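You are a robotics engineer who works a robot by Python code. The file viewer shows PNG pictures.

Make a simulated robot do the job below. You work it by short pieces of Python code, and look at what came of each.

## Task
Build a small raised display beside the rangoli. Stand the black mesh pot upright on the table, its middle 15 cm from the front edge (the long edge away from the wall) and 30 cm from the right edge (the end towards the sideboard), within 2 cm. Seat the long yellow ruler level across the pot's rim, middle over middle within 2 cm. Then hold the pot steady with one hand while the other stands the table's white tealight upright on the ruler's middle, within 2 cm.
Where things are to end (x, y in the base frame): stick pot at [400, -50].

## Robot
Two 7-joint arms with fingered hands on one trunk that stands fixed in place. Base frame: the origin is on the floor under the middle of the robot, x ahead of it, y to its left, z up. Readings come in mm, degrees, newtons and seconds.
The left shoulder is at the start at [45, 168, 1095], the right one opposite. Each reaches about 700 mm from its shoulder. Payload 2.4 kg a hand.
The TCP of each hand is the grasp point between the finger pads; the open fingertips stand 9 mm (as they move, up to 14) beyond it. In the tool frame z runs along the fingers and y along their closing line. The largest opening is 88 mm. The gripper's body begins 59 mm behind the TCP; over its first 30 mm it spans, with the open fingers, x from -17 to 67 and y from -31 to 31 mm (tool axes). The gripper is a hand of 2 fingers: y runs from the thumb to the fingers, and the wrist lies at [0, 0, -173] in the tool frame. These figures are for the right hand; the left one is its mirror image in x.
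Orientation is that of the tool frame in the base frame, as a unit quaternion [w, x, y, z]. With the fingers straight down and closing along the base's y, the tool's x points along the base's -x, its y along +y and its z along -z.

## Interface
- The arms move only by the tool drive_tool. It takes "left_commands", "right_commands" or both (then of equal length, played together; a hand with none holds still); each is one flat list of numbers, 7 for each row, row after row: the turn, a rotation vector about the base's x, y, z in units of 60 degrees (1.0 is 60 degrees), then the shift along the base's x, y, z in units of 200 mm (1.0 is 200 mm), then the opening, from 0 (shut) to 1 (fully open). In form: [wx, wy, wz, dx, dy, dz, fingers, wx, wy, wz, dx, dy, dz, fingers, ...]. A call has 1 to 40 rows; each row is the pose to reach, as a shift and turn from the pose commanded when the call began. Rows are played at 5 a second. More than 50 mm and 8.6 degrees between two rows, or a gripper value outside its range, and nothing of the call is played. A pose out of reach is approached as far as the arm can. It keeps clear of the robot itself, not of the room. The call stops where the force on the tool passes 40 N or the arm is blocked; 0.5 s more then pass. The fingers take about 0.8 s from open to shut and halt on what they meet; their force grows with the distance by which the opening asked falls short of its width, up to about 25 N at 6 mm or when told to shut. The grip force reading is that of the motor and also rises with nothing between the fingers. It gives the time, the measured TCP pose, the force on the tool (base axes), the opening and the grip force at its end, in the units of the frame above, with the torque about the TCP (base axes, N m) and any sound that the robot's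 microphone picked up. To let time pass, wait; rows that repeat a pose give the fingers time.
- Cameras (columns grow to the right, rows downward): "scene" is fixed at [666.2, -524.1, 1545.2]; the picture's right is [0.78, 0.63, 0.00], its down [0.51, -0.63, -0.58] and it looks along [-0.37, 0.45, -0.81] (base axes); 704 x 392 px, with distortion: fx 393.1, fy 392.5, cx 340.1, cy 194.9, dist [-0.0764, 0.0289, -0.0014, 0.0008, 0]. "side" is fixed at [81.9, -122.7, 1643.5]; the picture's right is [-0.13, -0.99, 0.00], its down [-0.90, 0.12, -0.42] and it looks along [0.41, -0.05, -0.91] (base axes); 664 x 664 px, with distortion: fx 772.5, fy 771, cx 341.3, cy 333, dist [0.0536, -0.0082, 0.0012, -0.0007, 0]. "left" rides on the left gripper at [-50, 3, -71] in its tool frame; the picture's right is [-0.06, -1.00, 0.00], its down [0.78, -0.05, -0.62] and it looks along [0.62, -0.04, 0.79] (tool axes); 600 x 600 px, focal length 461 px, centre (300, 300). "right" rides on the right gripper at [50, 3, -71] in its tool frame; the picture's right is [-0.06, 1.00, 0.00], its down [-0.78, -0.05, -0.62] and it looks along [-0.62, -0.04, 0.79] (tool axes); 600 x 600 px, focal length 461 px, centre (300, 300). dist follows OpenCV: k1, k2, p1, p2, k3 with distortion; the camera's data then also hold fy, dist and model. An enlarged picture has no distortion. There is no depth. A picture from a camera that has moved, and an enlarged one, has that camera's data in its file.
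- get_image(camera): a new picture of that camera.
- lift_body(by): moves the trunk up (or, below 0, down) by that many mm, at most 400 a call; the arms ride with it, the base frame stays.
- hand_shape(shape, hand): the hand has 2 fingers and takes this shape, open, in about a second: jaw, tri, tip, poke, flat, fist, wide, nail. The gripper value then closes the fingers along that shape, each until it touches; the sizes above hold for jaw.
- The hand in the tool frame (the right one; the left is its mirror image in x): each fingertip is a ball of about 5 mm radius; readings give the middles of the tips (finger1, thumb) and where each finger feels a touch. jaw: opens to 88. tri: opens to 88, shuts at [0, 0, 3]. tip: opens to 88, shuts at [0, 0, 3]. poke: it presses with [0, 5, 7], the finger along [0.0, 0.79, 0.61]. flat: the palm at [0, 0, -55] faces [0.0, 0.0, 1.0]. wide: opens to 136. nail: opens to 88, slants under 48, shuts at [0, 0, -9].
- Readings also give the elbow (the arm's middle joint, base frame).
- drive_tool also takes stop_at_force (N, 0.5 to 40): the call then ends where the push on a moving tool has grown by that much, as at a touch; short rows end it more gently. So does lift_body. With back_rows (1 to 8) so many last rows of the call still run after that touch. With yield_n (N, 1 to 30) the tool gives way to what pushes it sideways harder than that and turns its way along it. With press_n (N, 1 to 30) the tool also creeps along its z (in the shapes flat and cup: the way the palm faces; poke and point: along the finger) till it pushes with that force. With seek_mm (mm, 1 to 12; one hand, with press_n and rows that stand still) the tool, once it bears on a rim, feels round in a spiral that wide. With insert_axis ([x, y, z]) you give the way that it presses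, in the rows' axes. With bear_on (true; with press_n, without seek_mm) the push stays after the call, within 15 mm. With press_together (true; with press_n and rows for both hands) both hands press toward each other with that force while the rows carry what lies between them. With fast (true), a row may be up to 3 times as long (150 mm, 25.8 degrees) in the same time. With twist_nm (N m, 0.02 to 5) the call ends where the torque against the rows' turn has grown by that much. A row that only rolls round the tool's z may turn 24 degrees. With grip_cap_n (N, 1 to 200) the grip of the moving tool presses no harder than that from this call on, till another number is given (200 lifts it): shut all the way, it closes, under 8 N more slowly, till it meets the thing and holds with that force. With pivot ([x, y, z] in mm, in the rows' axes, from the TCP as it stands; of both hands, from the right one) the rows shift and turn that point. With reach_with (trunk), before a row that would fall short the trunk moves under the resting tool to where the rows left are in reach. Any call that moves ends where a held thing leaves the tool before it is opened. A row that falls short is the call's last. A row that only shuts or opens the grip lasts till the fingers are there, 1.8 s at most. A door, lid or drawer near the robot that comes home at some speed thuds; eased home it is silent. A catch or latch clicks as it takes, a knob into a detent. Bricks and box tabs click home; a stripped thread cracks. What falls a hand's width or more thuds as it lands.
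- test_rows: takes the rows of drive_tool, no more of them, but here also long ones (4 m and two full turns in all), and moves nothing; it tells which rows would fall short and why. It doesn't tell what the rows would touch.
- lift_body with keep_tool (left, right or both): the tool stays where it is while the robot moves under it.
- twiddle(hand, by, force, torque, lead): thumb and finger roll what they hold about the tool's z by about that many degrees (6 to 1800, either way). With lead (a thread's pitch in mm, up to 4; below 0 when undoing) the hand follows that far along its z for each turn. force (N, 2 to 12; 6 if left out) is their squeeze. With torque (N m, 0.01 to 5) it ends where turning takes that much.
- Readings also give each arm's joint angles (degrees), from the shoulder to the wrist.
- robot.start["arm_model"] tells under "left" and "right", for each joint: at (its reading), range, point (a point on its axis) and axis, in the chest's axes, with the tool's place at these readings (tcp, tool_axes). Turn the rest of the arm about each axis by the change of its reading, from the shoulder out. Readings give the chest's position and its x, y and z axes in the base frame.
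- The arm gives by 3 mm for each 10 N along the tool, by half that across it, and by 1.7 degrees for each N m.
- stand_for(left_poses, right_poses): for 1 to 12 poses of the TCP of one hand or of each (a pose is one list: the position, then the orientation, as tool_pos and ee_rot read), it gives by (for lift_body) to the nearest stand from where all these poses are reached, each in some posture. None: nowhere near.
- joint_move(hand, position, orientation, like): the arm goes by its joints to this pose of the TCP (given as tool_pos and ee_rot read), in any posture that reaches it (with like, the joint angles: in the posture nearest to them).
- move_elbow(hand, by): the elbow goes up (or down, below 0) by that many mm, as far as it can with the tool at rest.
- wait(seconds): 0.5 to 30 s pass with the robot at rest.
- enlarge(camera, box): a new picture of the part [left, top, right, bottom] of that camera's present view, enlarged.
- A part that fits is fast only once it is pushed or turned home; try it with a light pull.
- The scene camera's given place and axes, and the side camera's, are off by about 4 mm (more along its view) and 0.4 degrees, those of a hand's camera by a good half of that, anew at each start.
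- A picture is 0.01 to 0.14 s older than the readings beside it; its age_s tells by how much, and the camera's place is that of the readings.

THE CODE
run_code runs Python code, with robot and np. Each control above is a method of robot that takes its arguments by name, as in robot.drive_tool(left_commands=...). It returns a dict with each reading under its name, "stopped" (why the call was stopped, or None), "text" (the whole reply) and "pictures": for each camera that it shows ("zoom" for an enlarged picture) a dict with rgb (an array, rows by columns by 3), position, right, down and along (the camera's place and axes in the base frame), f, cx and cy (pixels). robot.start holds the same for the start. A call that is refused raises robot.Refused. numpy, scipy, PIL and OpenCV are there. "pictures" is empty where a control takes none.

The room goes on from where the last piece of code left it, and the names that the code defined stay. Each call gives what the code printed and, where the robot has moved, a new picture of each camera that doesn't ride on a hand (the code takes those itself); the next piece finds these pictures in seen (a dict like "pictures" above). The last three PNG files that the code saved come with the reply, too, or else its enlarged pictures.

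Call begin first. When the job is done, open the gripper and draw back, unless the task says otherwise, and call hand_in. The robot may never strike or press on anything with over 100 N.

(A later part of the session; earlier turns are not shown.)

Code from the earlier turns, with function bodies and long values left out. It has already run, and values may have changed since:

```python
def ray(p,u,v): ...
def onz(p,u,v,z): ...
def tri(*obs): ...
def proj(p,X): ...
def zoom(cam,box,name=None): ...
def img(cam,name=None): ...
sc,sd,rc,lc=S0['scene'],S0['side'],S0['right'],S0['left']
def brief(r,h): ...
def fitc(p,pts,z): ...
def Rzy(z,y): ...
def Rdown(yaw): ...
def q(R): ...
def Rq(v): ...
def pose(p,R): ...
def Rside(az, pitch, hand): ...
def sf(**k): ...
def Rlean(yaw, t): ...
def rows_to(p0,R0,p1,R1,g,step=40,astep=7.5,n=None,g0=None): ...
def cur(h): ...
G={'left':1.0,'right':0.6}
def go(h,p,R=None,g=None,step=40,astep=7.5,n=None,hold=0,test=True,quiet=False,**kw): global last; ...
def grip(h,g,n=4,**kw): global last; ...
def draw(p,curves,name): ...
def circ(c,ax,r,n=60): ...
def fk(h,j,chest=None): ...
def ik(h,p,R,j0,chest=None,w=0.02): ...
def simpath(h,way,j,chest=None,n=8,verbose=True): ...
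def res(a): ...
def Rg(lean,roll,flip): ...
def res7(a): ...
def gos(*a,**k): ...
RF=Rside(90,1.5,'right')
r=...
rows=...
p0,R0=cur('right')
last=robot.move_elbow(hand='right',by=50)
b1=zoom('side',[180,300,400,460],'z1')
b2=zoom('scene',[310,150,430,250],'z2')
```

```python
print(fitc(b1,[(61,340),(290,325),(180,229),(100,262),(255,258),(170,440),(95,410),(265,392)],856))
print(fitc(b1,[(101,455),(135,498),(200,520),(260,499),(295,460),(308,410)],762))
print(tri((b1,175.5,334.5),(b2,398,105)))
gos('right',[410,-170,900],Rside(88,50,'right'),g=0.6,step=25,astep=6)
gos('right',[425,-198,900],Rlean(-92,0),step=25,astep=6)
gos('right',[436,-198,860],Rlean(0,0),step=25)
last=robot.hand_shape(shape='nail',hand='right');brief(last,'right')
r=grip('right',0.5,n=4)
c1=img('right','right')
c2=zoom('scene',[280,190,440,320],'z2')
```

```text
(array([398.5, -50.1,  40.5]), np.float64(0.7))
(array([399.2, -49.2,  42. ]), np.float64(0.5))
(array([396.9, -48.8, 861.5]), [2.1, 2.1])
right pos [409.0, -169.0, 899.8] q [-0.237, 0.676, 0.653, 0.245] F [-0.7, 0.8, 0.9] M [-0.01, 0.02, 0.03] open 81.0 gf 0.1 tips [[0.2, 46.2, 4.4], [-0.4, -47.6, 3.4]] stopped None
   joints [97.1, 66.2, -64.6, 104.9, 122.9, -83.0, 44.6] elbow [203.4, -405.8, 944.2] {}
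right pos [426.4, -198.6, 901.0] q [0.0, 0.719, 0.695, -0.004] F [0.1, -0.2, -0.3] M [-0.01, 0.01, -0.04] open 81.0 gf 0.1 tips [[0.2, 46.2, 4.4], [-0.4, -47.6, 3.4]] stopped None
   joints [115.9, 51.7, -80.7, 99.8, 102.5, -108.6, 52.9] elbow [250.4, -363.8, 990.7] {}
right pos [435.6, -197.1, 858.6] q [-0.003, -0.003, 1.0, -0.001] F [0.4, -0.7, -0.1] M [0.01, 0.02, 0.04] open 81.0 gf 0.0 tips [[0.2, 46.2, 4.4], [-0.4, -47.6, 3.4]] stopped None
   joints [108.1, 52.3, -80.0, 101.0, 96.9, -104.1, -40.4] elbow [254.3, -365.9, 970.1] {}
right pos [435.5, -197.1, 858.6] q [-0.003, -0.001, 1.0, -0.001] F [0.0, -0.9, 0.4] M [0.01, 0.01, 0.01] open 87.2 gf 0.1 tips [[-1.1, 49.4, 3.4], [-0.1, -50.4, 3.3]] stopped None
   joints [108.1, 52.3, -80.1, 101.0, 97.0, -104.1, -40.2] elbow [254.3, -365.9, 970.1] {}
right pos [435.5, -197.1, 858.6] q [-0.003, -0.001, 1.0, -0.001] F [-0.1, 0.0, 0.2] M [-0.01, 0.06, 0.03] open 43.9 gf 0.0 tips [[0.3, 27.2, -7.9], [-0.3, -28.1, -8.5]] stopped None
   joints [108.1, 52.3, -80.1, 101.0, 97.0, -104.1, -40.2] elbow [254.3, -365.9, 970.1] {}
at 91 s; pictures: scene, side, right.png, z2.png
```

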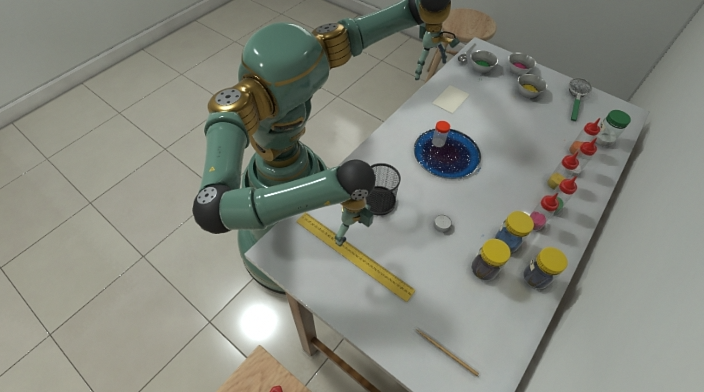

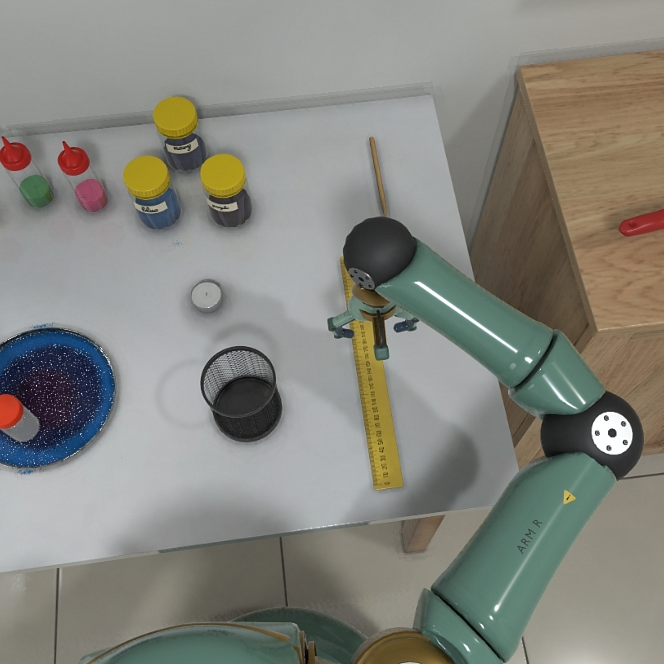

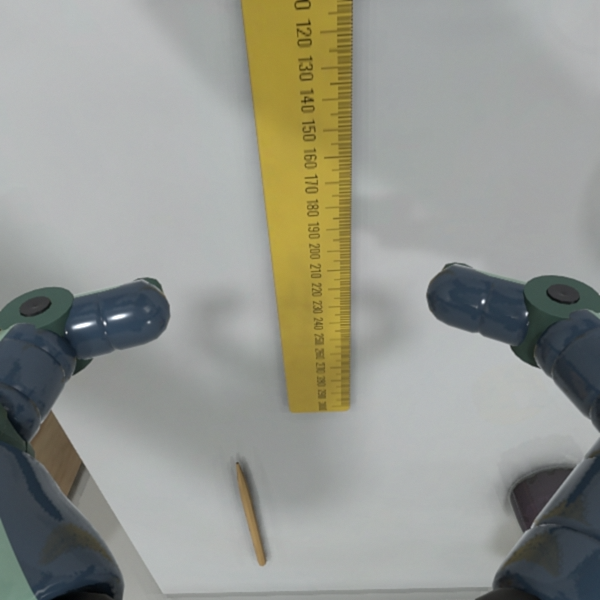

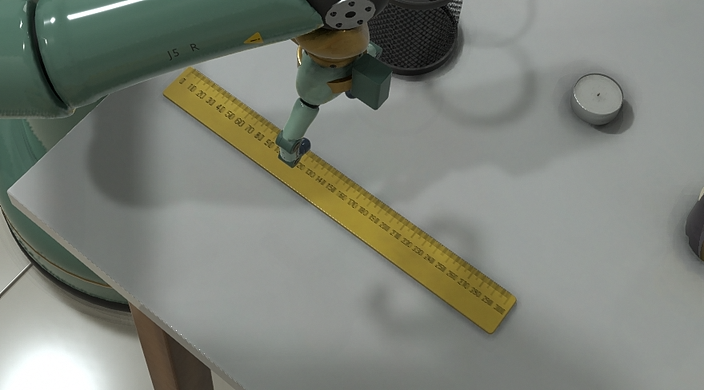

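```python
for z in [762,764,766]:
    print(z,'150',onz(c1,335,129,z).round(1),'120',onz(c1,335,30,z).round(1),'200',onz(c1,335,251,z).round(1),'300',onz(c1,338,406,z).round(1),'end',onz(c1,320,412,z).round(1))
    print('  edges',[onz(c1,u,v,z)[:2].round(1) for u,v in [(242,2),(353,2),(257,132),(352,128),(289,408),(350,406)]])
    print('  side',[onz(sd,u,v,z)[:2].round(1) for u,v in [(340,256),(366,254),(373,490),(403,487)]])
zoom('right',[230,60,390,220],'z1');
```

```text
762 150 [ 439.3 -186.4  762. ] 120 [ 408.2 -186.   762. ] 200 [ 490.9 -187.1  762. ] 300 [ 593.5 -186.8  762. ] end [ 598.3 -197.1  762. ]
  edges [array([ 398.9, -214.6]), array([ 401. , -180.3]), array([ 438.7, -214.7]), array([ 439.3, -180.3]), array([ 593.7, -214.6]), array([ 593.9, -180. ])]
  side [array([ 594.1, -186.4]), array([ 592.8, -220.7]), array([ 281.9, -184.9]), array([ 281. , -219.5])]
764 150 [ 438.7 -186.5  764. ] 120 [ 407.9 -186.1  764. ] 200 [ 489.6 -187.2  764. ] 300 [ 591.1 -186.9  764. ] end [ 595.7 -197.1  764. ]
  edges [array([ 398.8, -214.4]), array([ 400.8, -180.5]), array([ 438.1, -214.4]), array([ 438.7, -180.5]), array([ 591.3, -214.3]), array([ 591.5, -180.2])]
  side [array([ 593. , -186.2]), array([ 591.6, -220.5]), array([ 281.5, -184.7]), array([ 280.6, -219.3])]
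766 150 [ 438.1 -186.6  766. ] 120 [ 407.7 -186.2  766. ] 200 [ 488.4 -187.3  766. ] 300 [ 588.6 -187.   766. ] end [ 593.2 -197.1  766. ]
  edges [array([ 398.6, -214.2]), array([ 400.6, -180.7]), array([ 437.5, -214.2]), array([ 438.1, -180.7]), array([ 588.8, -214.1]), array([ 589. , -180.4])]
  side [array([ 591.8, -186.1]), array([ 590.5, -220.3]), array([ 281. , -184.6]), array([ 280.1, -219. ])]
at 91 s; pictures: z1.png
```

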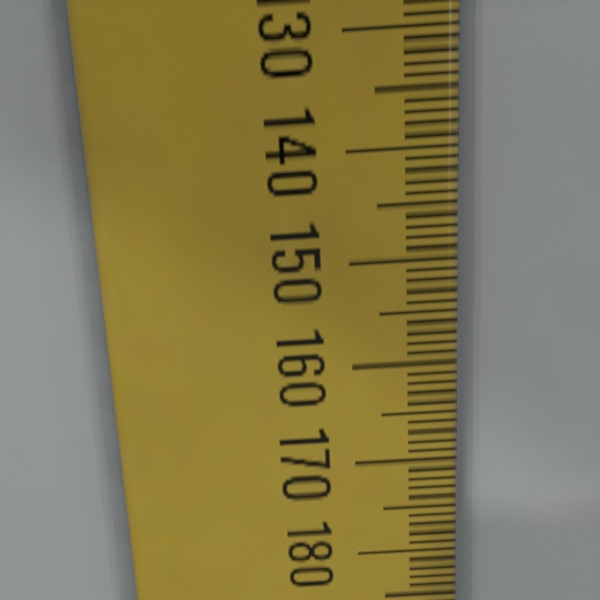

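```python
gos('right',[438,-197.6,790],Rlean(0,0),g=0.52,step=15,hold=2)
gos('right',[438,-197.6,770],Rlean(0,0),step=5,stop_at_force=3)
c3=img('right','right')
print('150',onz(c3,335,129,766))
```

```text
right pos [437.2, -197.7, 791.2] q [-0.001, -0.002, 1.0, 0.002] F [-0.1, 0.0, 0.2] M [0.02, 0.01, 0.03] open 44.0 gf 0.1 tips [[0.3, 27.2, -7.9], [0.1, -29.0, -8.9]] stopped None
   joints [99.6, 53.9, -83.8, 103.6, 90.1, -94.5, -40.5] elbow [251.1, -367.8, 951.3] {}
right pos [437.7, -197.9, 768.9] q [0.0, 0.001, 1.0, 0.0] F [-0.3, 0.1, -0.4] M [-0.01, -0.01, 0.0] open 44.0 gf 0.0 tips [[0.3, 27.2, -7.9], [0.1, -29.0, -8.9]] stopped None
   joints [97.0, 53.9, -84.8, 103.5, 87.5, -92.0, -40.3] elbow [249.4, -368.9, 938.0] {}
150 [ 412.84350747 -190.28860643  766.        ]
at 95 s; pictures: scene, side, right.png
```

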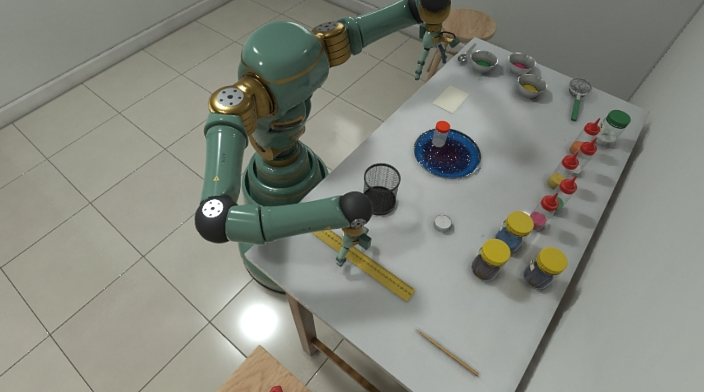

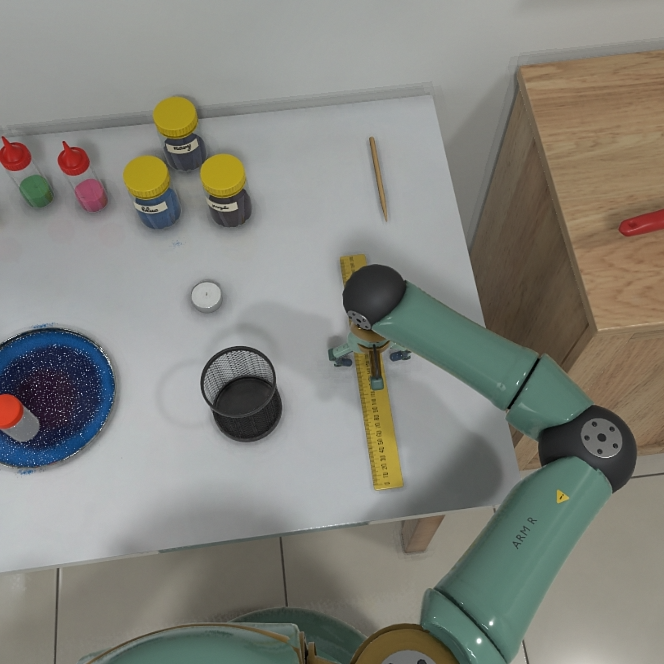

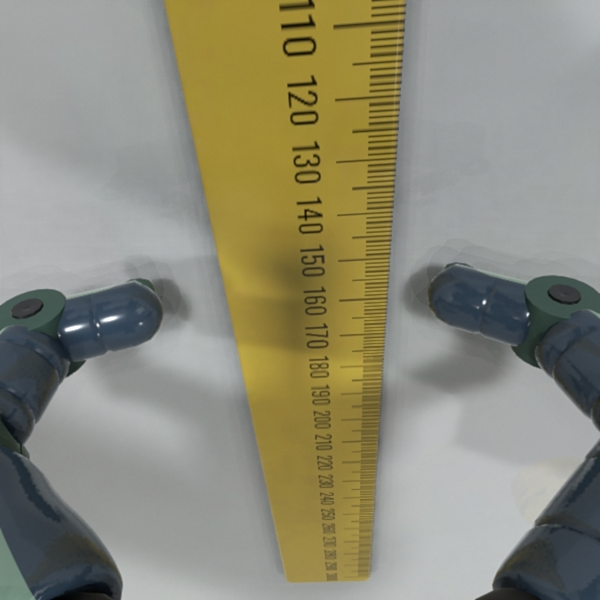

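```python
print(onz(c3,355,259,766),onz(c3,220,265,766),onz(c3,391,258,766))
gos('right',[438,-197,769],Rlean(0,0),n=2)
r=grip('right',0.52,n=8,press_n=3);print(r['right_mean force'])
r=grip('right',0.0,n=8,press_n=3,grip_cap_n=5);print(r['right_mean force'])
c4=img('right','z1')
p0,R0=cur('right')
gos('right',p0+[0,0,16],R0,step=8,hold=3);print(last['right_mean force'])
c5=img('right','z2');zoom('scene',[280,190,440,320],'z3');
```

```text
[ 438.22794533 -186.83597126  766.        ] [ 437.89357783 -213.48160628  766.        ] [ 438.45619768 -179.80696443  766.        ]
right pos [438.8, -196.2, 770.0] q [0.0, 0.001, 1.0, 0.0] F [-0.4, 0.1, -0.2] M [-0.01, 0.0, -0.02] open 44.0 gf 0.0 tips [[0.3, 27.2, -7.9], [0.1, -29.0, -8.9]] stopped None
   joints [97.1, 53.6, -84.7, 103.2, 87.6, -92.1, -40.3] elbow [250.9, -367.6, 935.5] {}
right pos [438.7, -198.0, 762.0] q [0.0, 0.001, 1.0, 0.0] F [0.4, 0.1, -1.2] M [0.0, -0.01, 0.01] open 44.0 gf 0.0 tips [[0.3, 27.2, -7.9], [0.1, -29.0, -8.9]] stopped None
   joints [96.0, 53.5, -85.1, 103.0, 86.7, -91.1, -40.4] elbow [250.3, -369.3, 932.5] {}
[-0.09, 0.14, 0.16]
right pos [438.7, -198.0, 760.2] q [0.0, 0.001, 1.0, 0.0] F [0.6, 0.9, 2.1] M [0.01, 0.0, 0.0] open 0.0 gf 5.4 tips [[0.3, 2.0, -9.4], [-0.4, -5.4, -9.1]] stopped None
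   joints [95.6, 53.6, -85.2, 103.2, 86.4, -90.7, -40.4] elbow [251.2, -367.1, 933.0] {}
[0.11, 0.16, 1.72]
right pos [439.4, -198.4, 773.8] q [0.0, 0.001, 1.0, 0.0] F [1.0, 0.3, -0.3] M [0.01, 0.02, 0.01] open 0.0 gf 5.3 tips [[0.3, 2.0, -9.4], [-0.4, -5.4, -9.1]] stopped None
   joints [97.2, 53.5, -84.1, 103.0, 87.8, -92.8, -40.5] elbow [252.3, -368.8, 938.4] {}
[-0.21, 0.07, 0.05]
at 103 s; pictures: scene, side, z1.png, z2.png, z3.png
```

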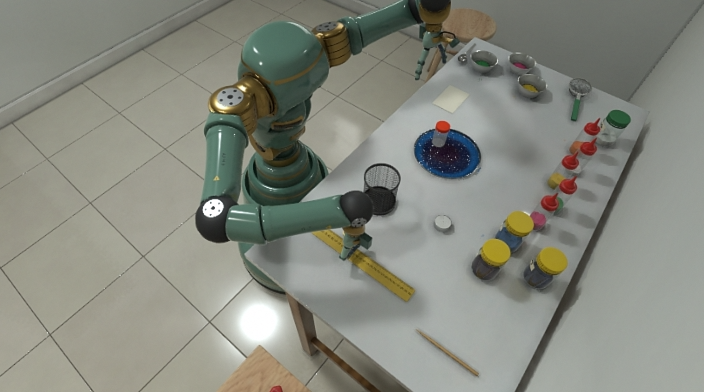

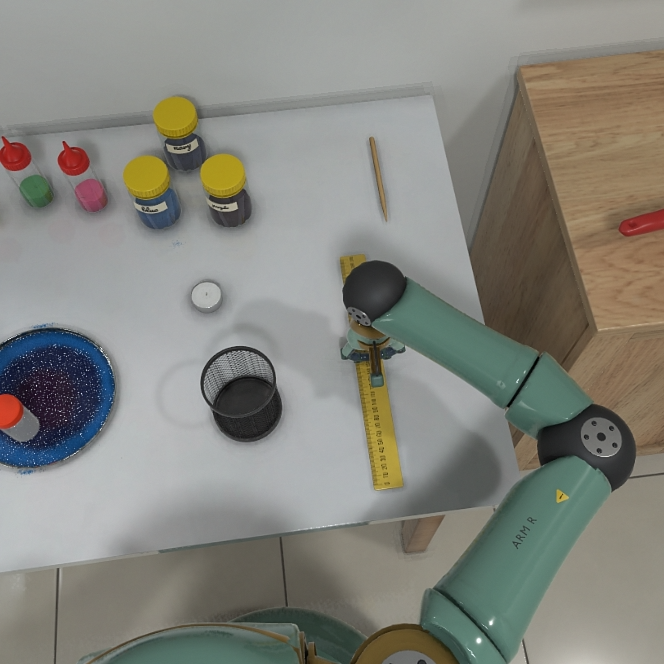

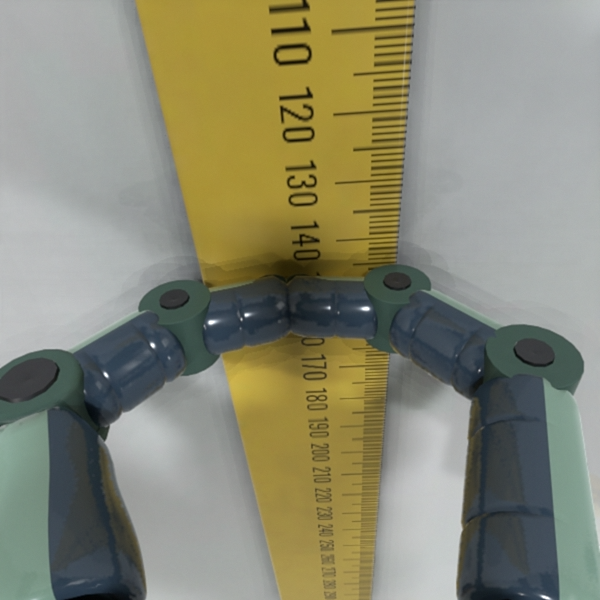

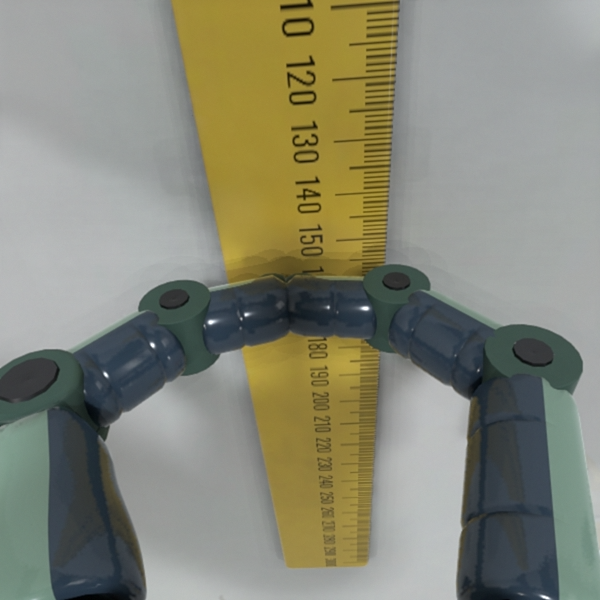

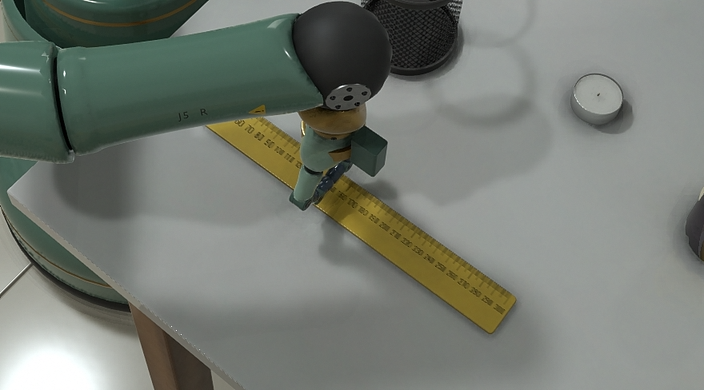

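```python
r=grip('right',0.52,n=6)
gos('right',[438,-196.8,764],Rlean(0,0),step=4,stop_at_force=3)
r=grip('right',0.52,n=15,press_n=3);print(r['right_mean force'])
last=robot.wait(seconds=0.6);print(last['right_mean force'],last['right_tool_pos'])
c4=img('right','z1')
```

```text
right pos [439.4, -198.4, 773.7] q [0.0, 0.001, 1.0, 0.0] F [0.2, 0.6, -0.3] M [0.01, 0.0, 0.02] open 44.6 gf 0.1 tips [[-0.6, 28.5, -8.1], [-0.6, -29.3, -8.8]] stopped None
   joints [97.2, 53.5, -84.1, 103.0, 87.8, -92.8, -40.5] elbow [252.3, -368.8, 938.4] {}
right pos [438.8, -196.0, 764.3] q [0.0, 0.001, 1.0, 0.0] F [0.1, 0.0, -0.2] M [0.01, -0.02, -0.02] open 44.6 gf 0.0 tips [[-0.6, 28.5, -8.1], [-0.6, -29.3, -8.8]] stopped None
   joints [96.0, 53.4, -84.5, 103.4, 86.8, -91.6, -40.0] elbow [252.4, -369.9, 932.2] {}
right pos [437.7, -196.1, 756.5] q [0.0, 0.001, 1.0, 0.001] F [-0.8, 0.5, 2.2] M [0.1, -0.02, 0.01] open 43.8 gf 0.1 tips [[-0.6, 28.5, -8.1], [-0.6, -29.3, -8.8]] stopped None
   joints [94.9, 53.5, -84.7, 103.4, 86.1, -90.6, -40.2] elbow [252.3, -370.8, 929.9] {'right_touch': [[-0.4, 26.0, -2.6], None]}
[-0.08, 0.15, 1.35]
[-0.46, 0.12, 2.94] [437.7, -196.2, 756.6]
at 110 s; pictures: scene, side, z1.png
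```

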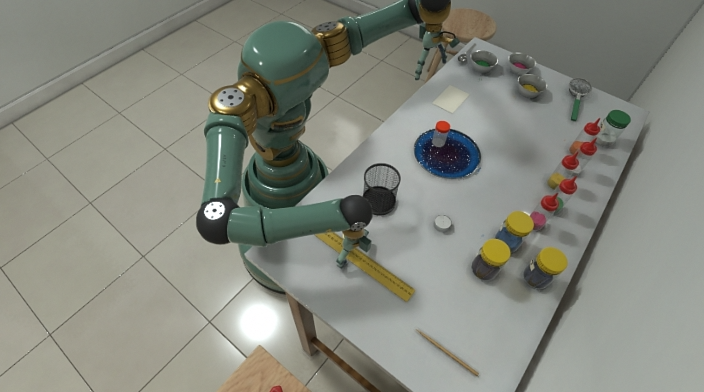

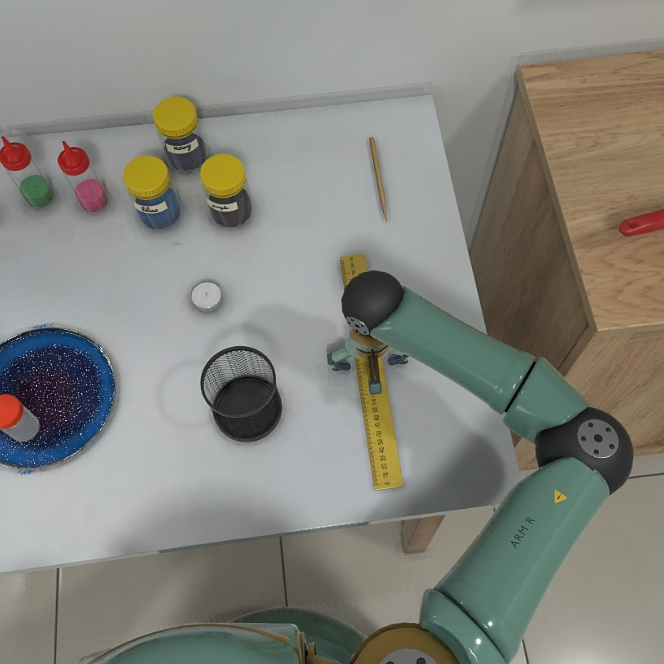

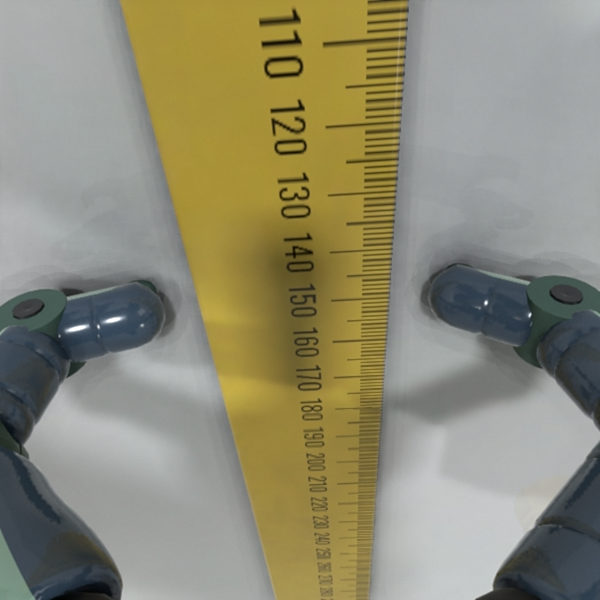

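```python
r=grip('right',0.0,n=8,press_n=3,grip_cap_n=5);print(r['right_mean force'])
c4=img('right','z1')
if 25<r['right_opening']<40:
    p0,R0=cur('right')
    gos('right',p0+[0,0,16],R0,step=8,hold=3);print(last['right_mean force'])
    c5=img('right','z2');zoom('scene',[280,190,440,320],'z3');
```

```text
right pos [438.0, -196.0, 756.0] q [0.0, 0.001, 1.0, -0.001] F [0.3, -0.9, 2.8] M [-0.03, -0.02, 0.05] open 27.2 gf 5.1 tips [[0.0, 17.7, -8.7], [0.5, -24.2, -8.7]] stopped None
   joints [94.9, 53.4, -84.8, 103.4, 85.9, -90.7, -40.0] elbow [252.3, -370.8, 929.9] {'right_touch': [[-0.6, 13.7, -5.8], [0.2, -19.4, -6.0]]}
[-0.61, -0.66, 3.39]
right pos [438.1, -196.0, 771.5] q [0.0, 0.001, 1.0, 0.0] F [0.1, 0.0, -0.2] M [0.02, -0.01, -0.02] open 25.7 gf 5.8 tips [[-0.7, 17.4, -8.0], [0.2, -23.3, -9.5]] stopped None
   joints [96.4, 53.5, -83.6, 103.6, 87.4, -92.8, -40.0] elbow [251.4, -368.6, 935.4] {'right_touch': [[-0.6, 14.3, -4.3], [1.3, -20.5, -4.5]]}
[-0.32, -0.08, -0.23]
at 114 s; pictures: scene, side, z1.png, z2.png, z3.png
```

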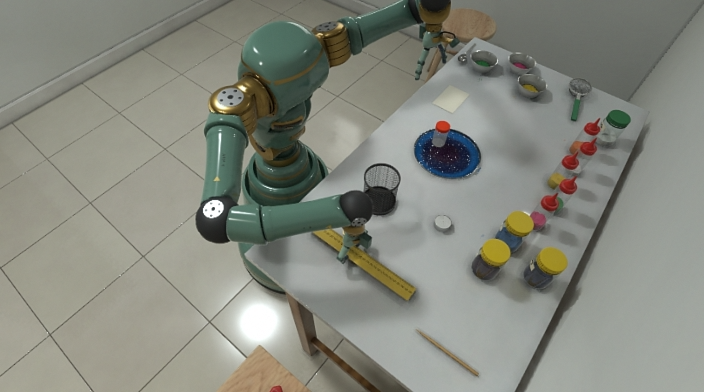

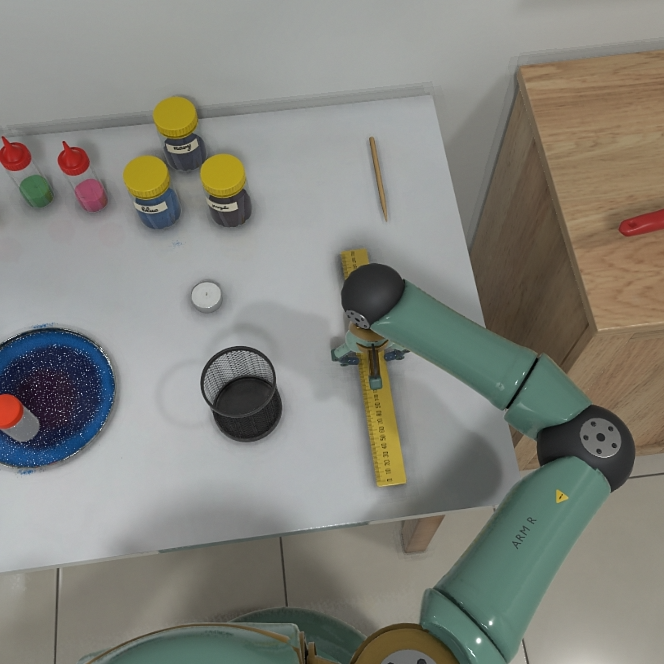

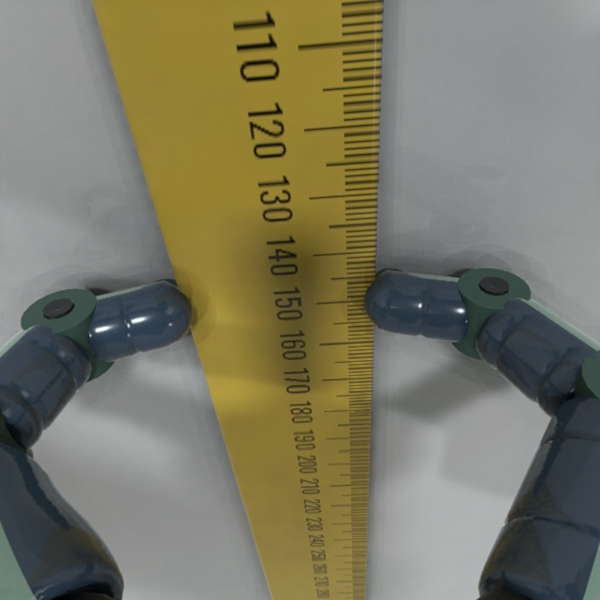

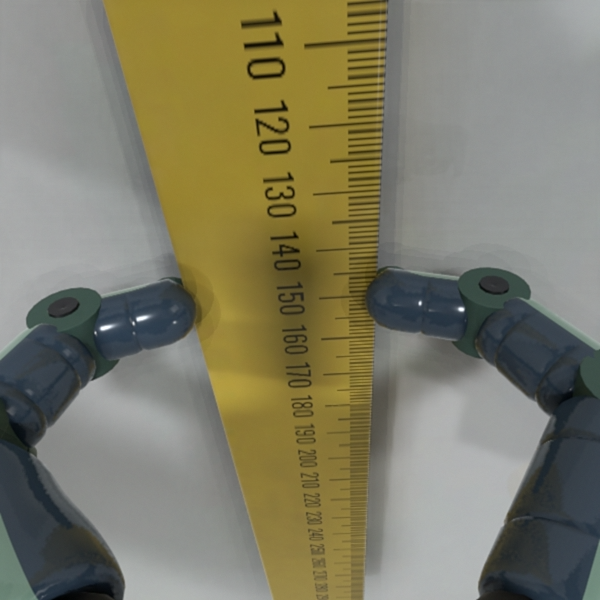

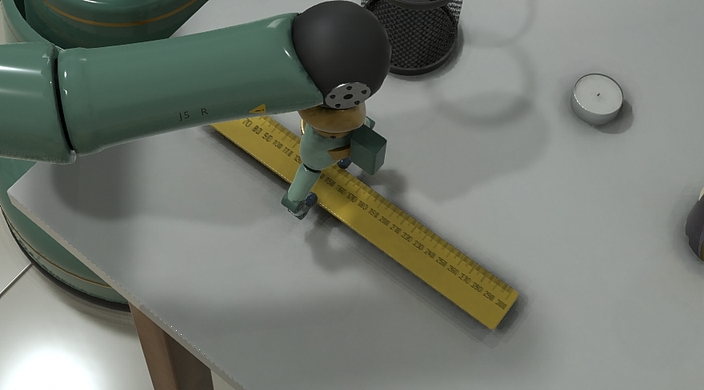

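```python
d1=zoom('right',[140,220,440,380],'z1')
last=robot.wait(seconds=5);brief(last,'right')
d2=zoom('right',[140,220,440,380],'z2')
print(np.abs(d1['rgb'].astype(int)-d2['rgb']).mean())
zoom('scene',[325,235,375,275],'z3');
```

```text
right pos [438.1, -196.0, 771.4] q [0.0, 0.001, 1.0, 0.0] F [0.5, -0.2, -0.6] M [-0.02, 0.02, 0.0] open 25.7 gf 4.8 tips [[-0.7, 17.4, -8.0], [0.2, -23.3, -9.5]] stopped None
   joints [96.4, 53.5, -83.6, 103.6, 87.4, -92.7, -40.0] elbow [251.4, -368.6, 935.4] {'right_touch': [[-0.8, 13.8, -3.8], [0.8, -19.7, -4.2]]}
4.0343231481481485
at 119 s; pictures: scene, side, z1.png, z2.png, z3.png
```

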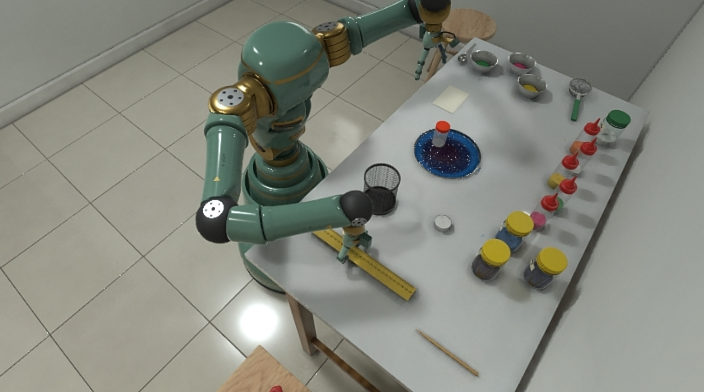

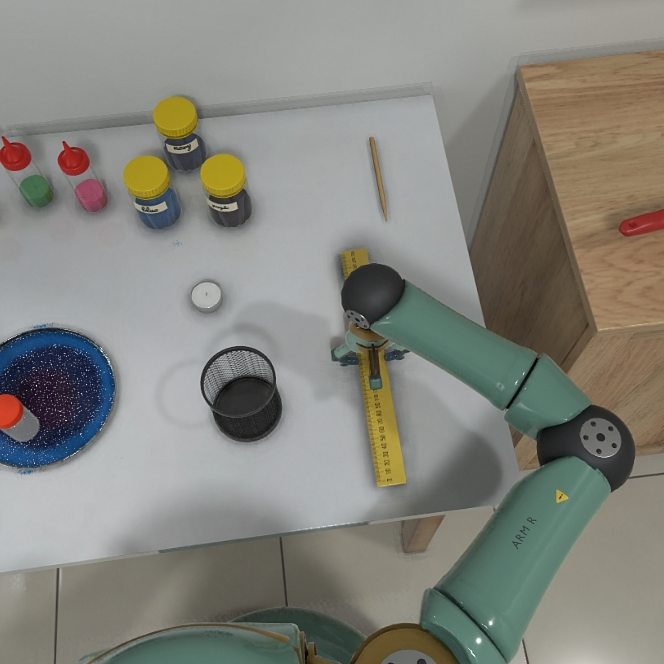

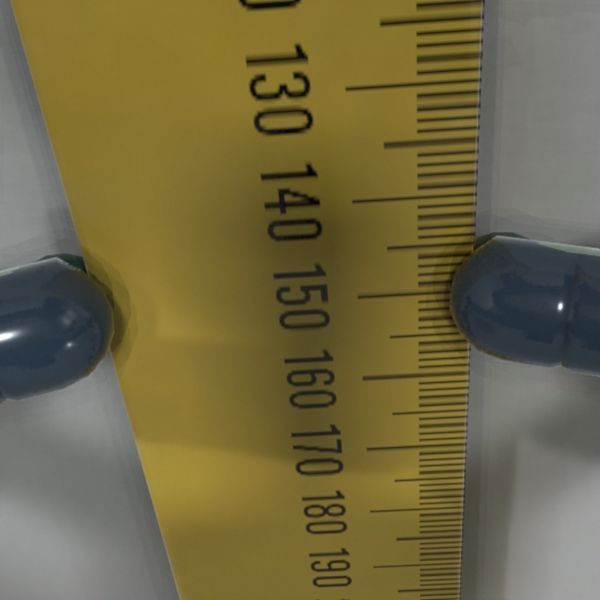

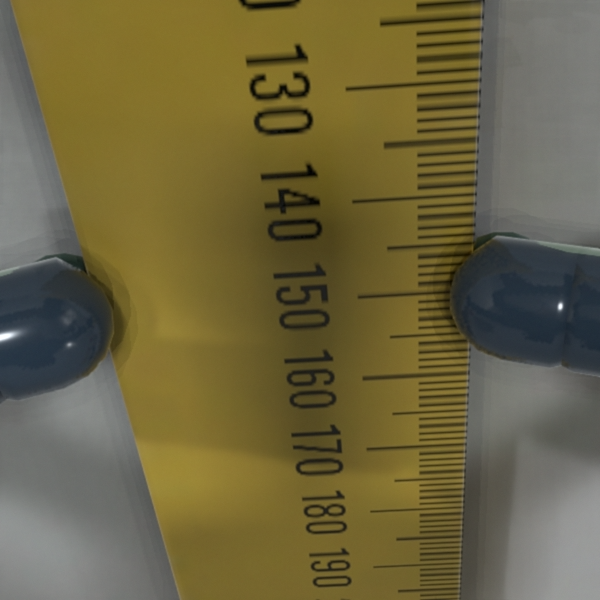

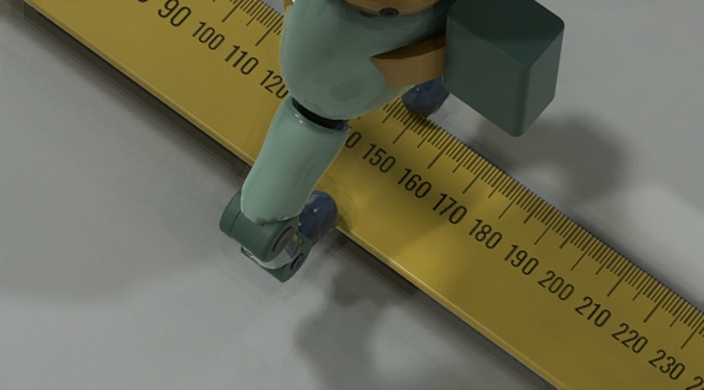

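```python
gos('right',[436,-195,878],Rlean(0,0),step=8)
RR=Rlean(-25,0)
gos('right',[400.5,-47.3,876],RR,step=8,astep=2,hold=2)
e1=img('right','z1');e2=zoom('scene',[290,120,470,270],'z2');e3=zoom('side',[100,240,400,560],'z3')
```

```text
right pos [436.1, -194.2, 877.8] q [-0.001, -0.002, 1.0, 0.0] F [-0.1, -0.2, 0.0] M [0.01, -0.01, 0.02] open 25.7 gf 5.1 tips [[-0.7, 17.4, -8.0], [0.2, -23.3, -9.5]] stopped None
   joints [107.5, 50.7, -76.3, 99.5, 96.9, -107.2, -40.0] elbow [259.0, -361.5, 975.3] {'right_touch': [[-1.1, 14.8, -3.7], [0.8, -20.0, -4.0]]}
right pos [400.2, -47.1, 878.0] q [0.0, 0.218, 0.976, -0.002] F [0.0, 0.9, 0.2] M [0.02, 0.01, 0.03] open 25.7 gf 4.8 tips [[-0.7, 17.4, -8.0], [0.2, -23.3, -9.5]] stopped None
   joints [112.1, 29.9, -82.8, 104.4, 102.2, -99.8, 11.2] elbow [310.2, -278.2, 1003.8] {'right_touch': [[-0.7, 13.6, -3.6], [1.8, -20.3, -4.1]]}
at 127 s; pictures: scene, side, z1.png, z2.png, z3.png
```

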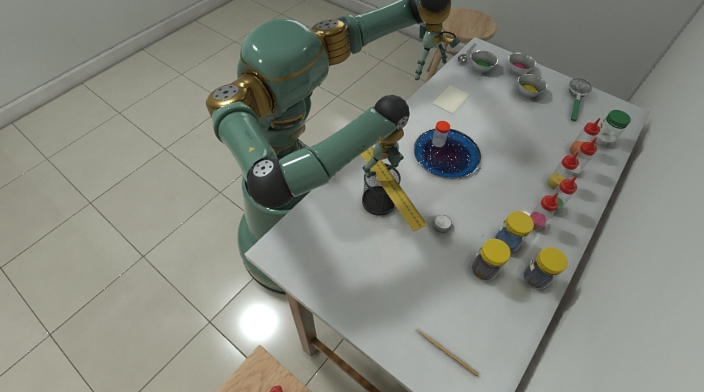

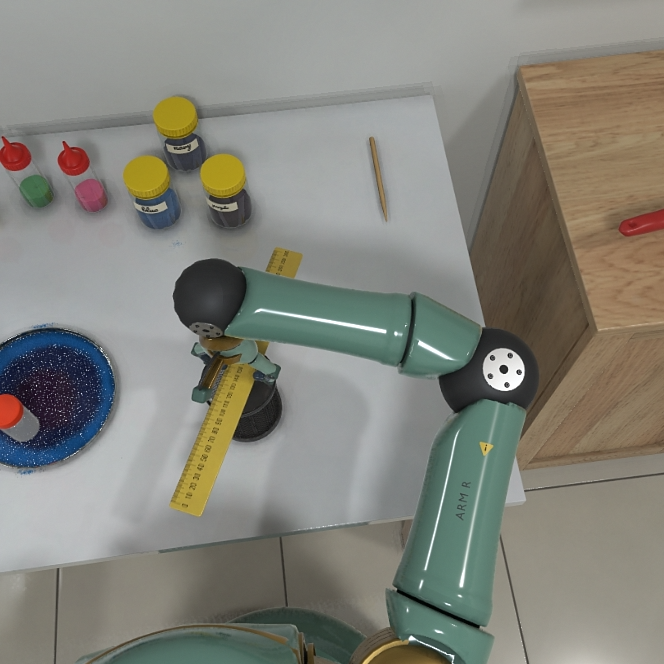

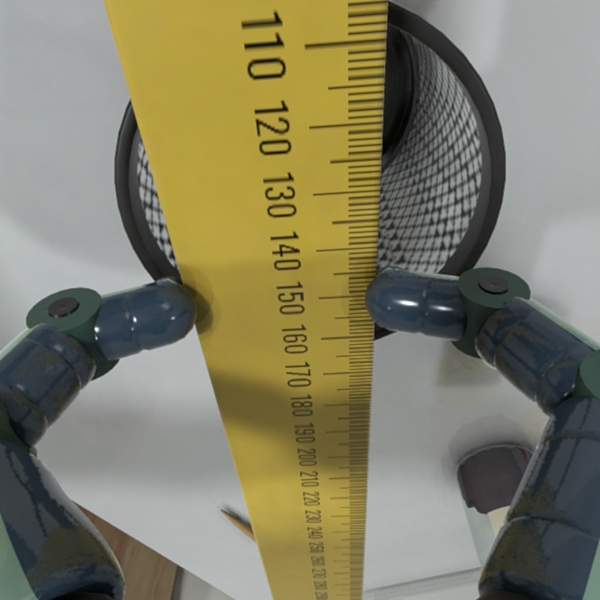

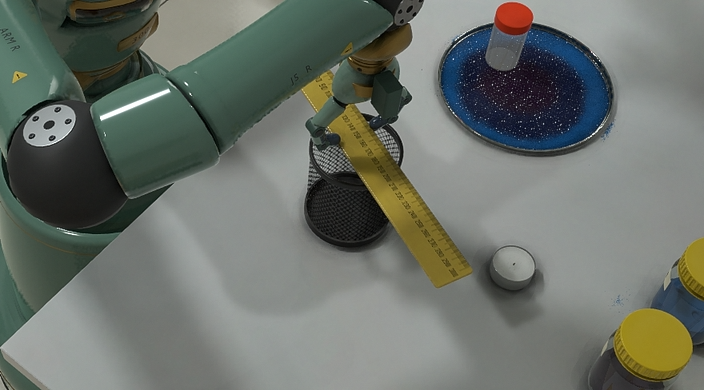

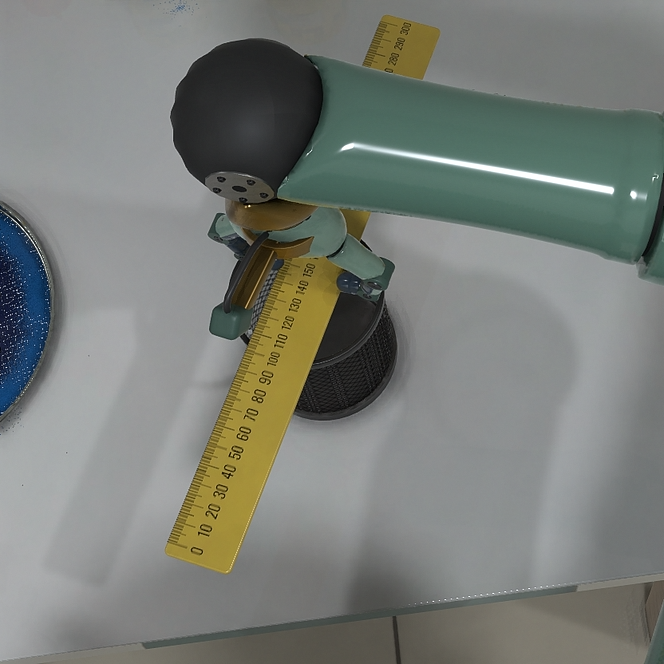

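```python
ptsr=[(115,170),(130,101),(126,235),(155,278),(506,165),(487,82),(440,28),(390,0),(490,240),(460,275),(385,335)]
for z in [853,855,857]: print(z,fitc(e1,ptsr,z))
p0,R0=cur('right')
zt=p0[2]+4
a,b=onz(e1,194,305,zt),onz(e1,376,296,zt);print(a,b,(a+b)/2,np.linalg.norm(a-b))
print('ends',[onz(e3,u,v,zt)[:2].round(1) for u,v in [(384,14),(441,28),(163,555),(231,574)]])
print(tri((e3,384,14),(e2,473,272)),tri((e3,441,28),(e2,436,289)))
```

```text
853 (array([401. , -45.5,  43.6]), np.float64(1.3))
855 (array([400.1, -45. ,  42.7]), np.float64(1.2))
857 (array([399.1, -44.6,  41.8]), np.float64(1.2))
[394.07362731 -66.61347455 882.        ] [408.35605929 -35.90906394 882.        ] [401.2148433  -51.26126924 882.        ] 33.863678090270625
ends [array([ 545.7, -106.4]), array([ 532.9, -136.6]), array([263.5,  24.3]), array([250.5,  -7.1])]
(array([ 545.5, -105.5,  884.1]), [1.3, 1.3]) (array([ 532.1, -135.8,  884.6]), [0.9, 0.9])
at 127 s; pictures: none, as the robot has not moved
```

```python
gos('right',[398.4,-41,866],RR,step=4,hold=2)
e1=img('right','z1')
r=go('right',[398.4,-41,856],RR,step=1,stop_at_force=1.5)
last=robot.wait(seconds=1);brief(last,'right');print(last['right_mean force'])
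e4=img('right','z1');e2=zoom('scene',[340,140,440,240],'z2');e3=zoom('side',[100,240,400,560],'z3')
```

```text
right pos [398.2, -41.9, 864.4] q [0.002, 0.217, 0.976, 0.001] F [-0.2, 0.5, -0.8] M [0.0, -0.01, 0.04] open 25.7 gf 4.9 tips [[-0.7, 17.4, -8.0], [0.2, -23.3, -9.5]] stopped None
   joints [110.7, 29.5, -83.5, 105.7, 100.5, -98.2, 12.5] elbow [314.2, -281.3, 999.6] {'right_touch': [[-1.4, 14.2, -4.0], [0.6, -20.1, -3.8]]}
right pos [397.5, -39.4, 856.6] q [0.002, 0.217, 0.976, 0.001] F [-0.8, 0.3, -0.7] M [-0.02, 0.02, 0.0] open 25.7 gf 5.2 tips [[-0.7, 17.4, -8.0], [0.2, -23.3, -9.5]] stopped stopped in row 9 (right hand): the force on the tool changed by as much as was asked; the commanded pose now lies on the row's line, as far along as the tool got
   joints [109.7, 29.5, -84.0, 106.3, 99.5, -97.4, 12.9] elbow [315.1, -275.8, 996.3] {'right_touch': [[-1.0, 13.8, -4.2], [0.7, -20.5, -3.9]]}
right pos [397.5, -39.4, 856.6] q [0.002, 0.217, 0.976, 0.001] F [0.0, -0.3, 0.7] M [-0.01, 0.03, 0.02] open 25.7 gf 4.8 tips [[-0.7, 17.4, -8.0], [0.2, -23.3, -9.5]] stopped None
   joints [109.7, 29.5, -84.0, 106.3, 99.5, -97.4, 12.9] elbow [315.1, -275.8, 996.3] {'right_touch': [[-2.0, 13.8, -4.4], [0.6, -19.5, -4.5]]}
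[-0.1, 0.04, 0.58]
at 132 s; pictures: scene, side, z1.png, z2.png, z3.png
```

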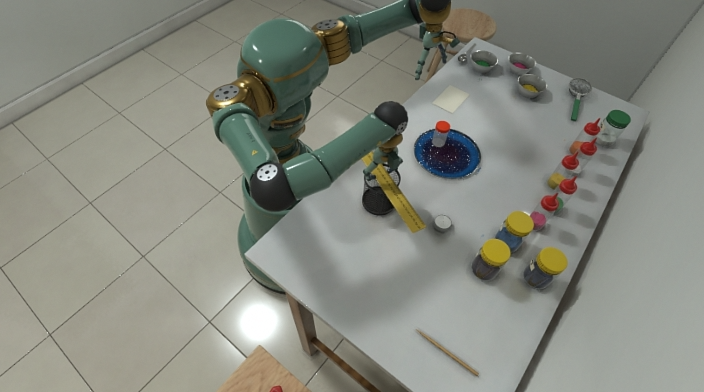

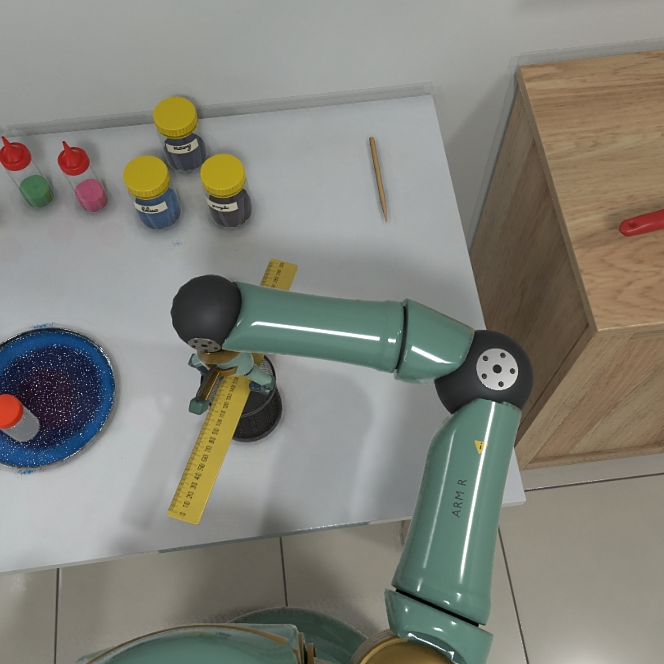

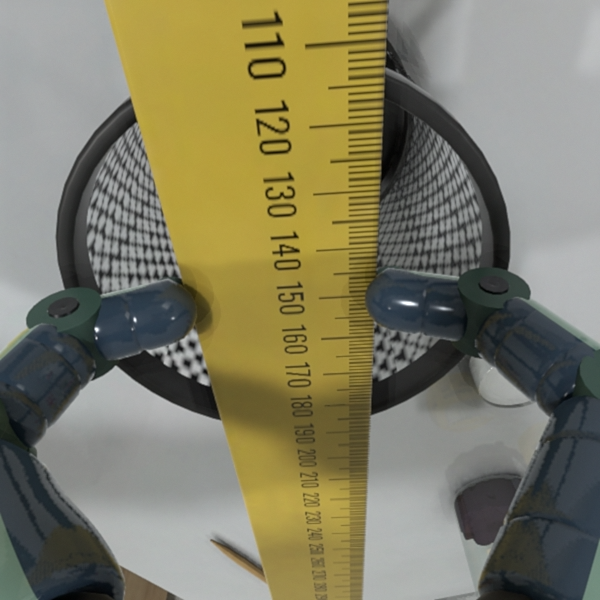

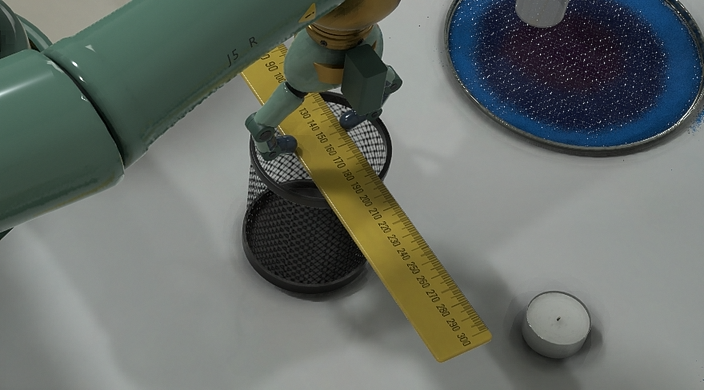

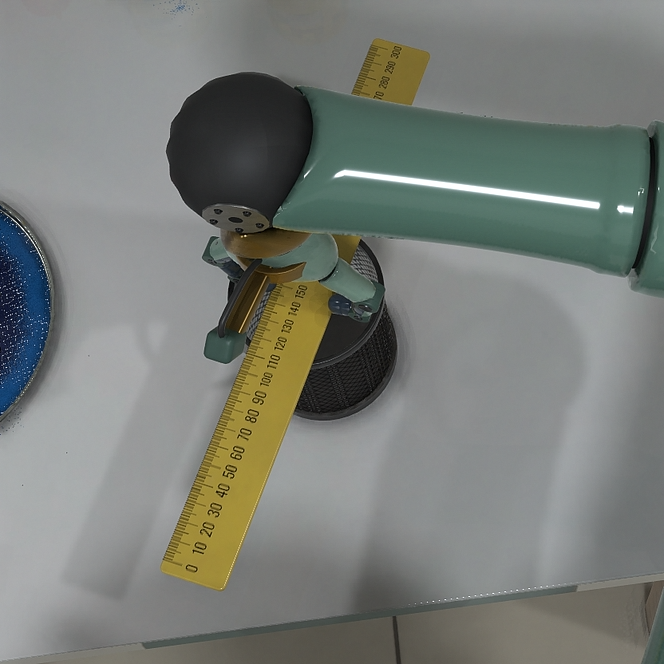

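```python
ptsr=[(56,235),(70,167),(100,125),(130,99),(62,280),(120,375),(170,400),(215,419),(510,228),(490,162),(445,103),(388,68),(506,265),(440,378),(372,414)]
for z in [853,855,857,859]: print(z,fitc(e4,ptsr,z))
p0,R0=cur('right');zt=p0[2]+4
a,b=onz(e4,194,305,zt),onz(e4,376,296,zt);print((a+b)/2,np.linalg.norm(a-b))
last=robot.wait(seconds=4);print(last['right_mean force'],last['left_mean force'])
```

```text
853 (array([402.4, -46.8,  44.8]), np.float64(1.4))
855 (array([401.1, -46. ,  43.6]), np.float64(1.4))
857 (array([399.7, -45.2,  42.4]), np.float64(1.3))
859 (array([398.4, -44.4,  41.2]), np.float64(1.3))
[398.59051895 -44.38704237 860.6       ] 34.01559928203779
[-0.08, 0.17, 0.26] [-0.13, -0.14, -0.14]
at 136 s; pictures: scene, side
```

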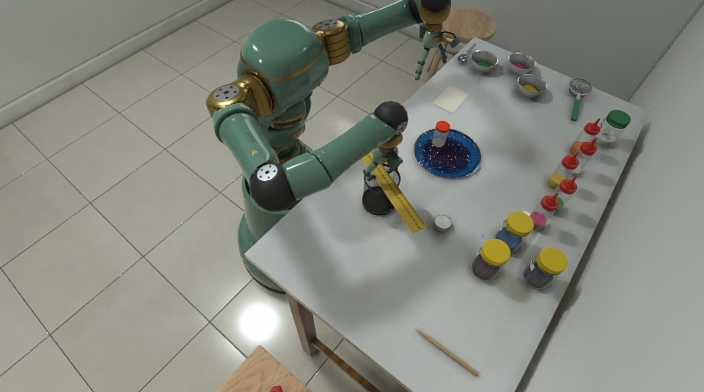

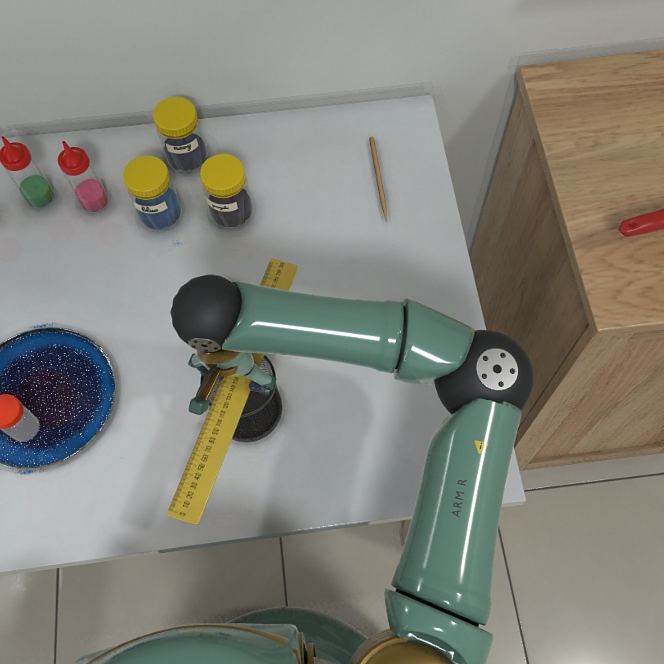

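```python
rows=[]
for g in [0.26,0.32,0.38,0.44,0.5,0.5,0.5]: rows+=[0,0,0,0,0,0,g]
last=robot.drive_tool(right_commands=rows);G['right']=0.5;brief(last,'right')
e5=img('right','z1')
p0,R0=cur('right')
gos('right',p0+[0,0,15],R0,step=4)
gos('right',p0+[0,0,70],R0,step=15)
e6=img('right','z2');e2=zoom('scene',[340,140,440,240],'z3')
```

```text
right pos [397.5, -39.5, 856.5] q [0.002, 0.217, 0.976, 0.001] F [0.3, -1.1, 0.7] M [0.03, -0.01, 0.01] open 42.3 gf 0.0 tips [[0.1, 26.8, -8.1], [-0.2, -28.6, -9.1]] stopped None
   joints [109.7, 29.5, -84.0, 106.3, 99.5, -97.4, 12.9] elbow [315.1, -275.8, 996.3] {}
right pos [397.7, -40.8, 870.8] q [0.002, 0.217, 0.976, 0.001] F [-0.6, -0.6, -0.4] M [0.02, -0.01, -0.03] open 42.3 gf 0.0 tips [[0.1, 26.8, -8.1], [-0.2, -28.6, -9.1]] stopped None
   joints [111.2, 29.1, -82.8, 105.3, 101.2, -99.0, 12.7] elbow [314.3, -278.5, 1001.2] {}
right pos [398.9, -38.4, 926.2] q [0.002, 0.217, 0.976, 0.001] F [0.1, -0.2, 0.8] M [0.0, -0.01, -0.01] open 42.3 gf 0.0 tips [[0.1, 26.8, -8.1], [-0.2, -28.6, -9.1]] stopped None
   joints [118.6, 27.2, -81.9, 99.6, 108.0, -102.6, 10.6] elbow [306.1, -266.6, 1037.2] {}
at 141 s; pictures: scene, side, z1.png, z2.png, z3.png
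```

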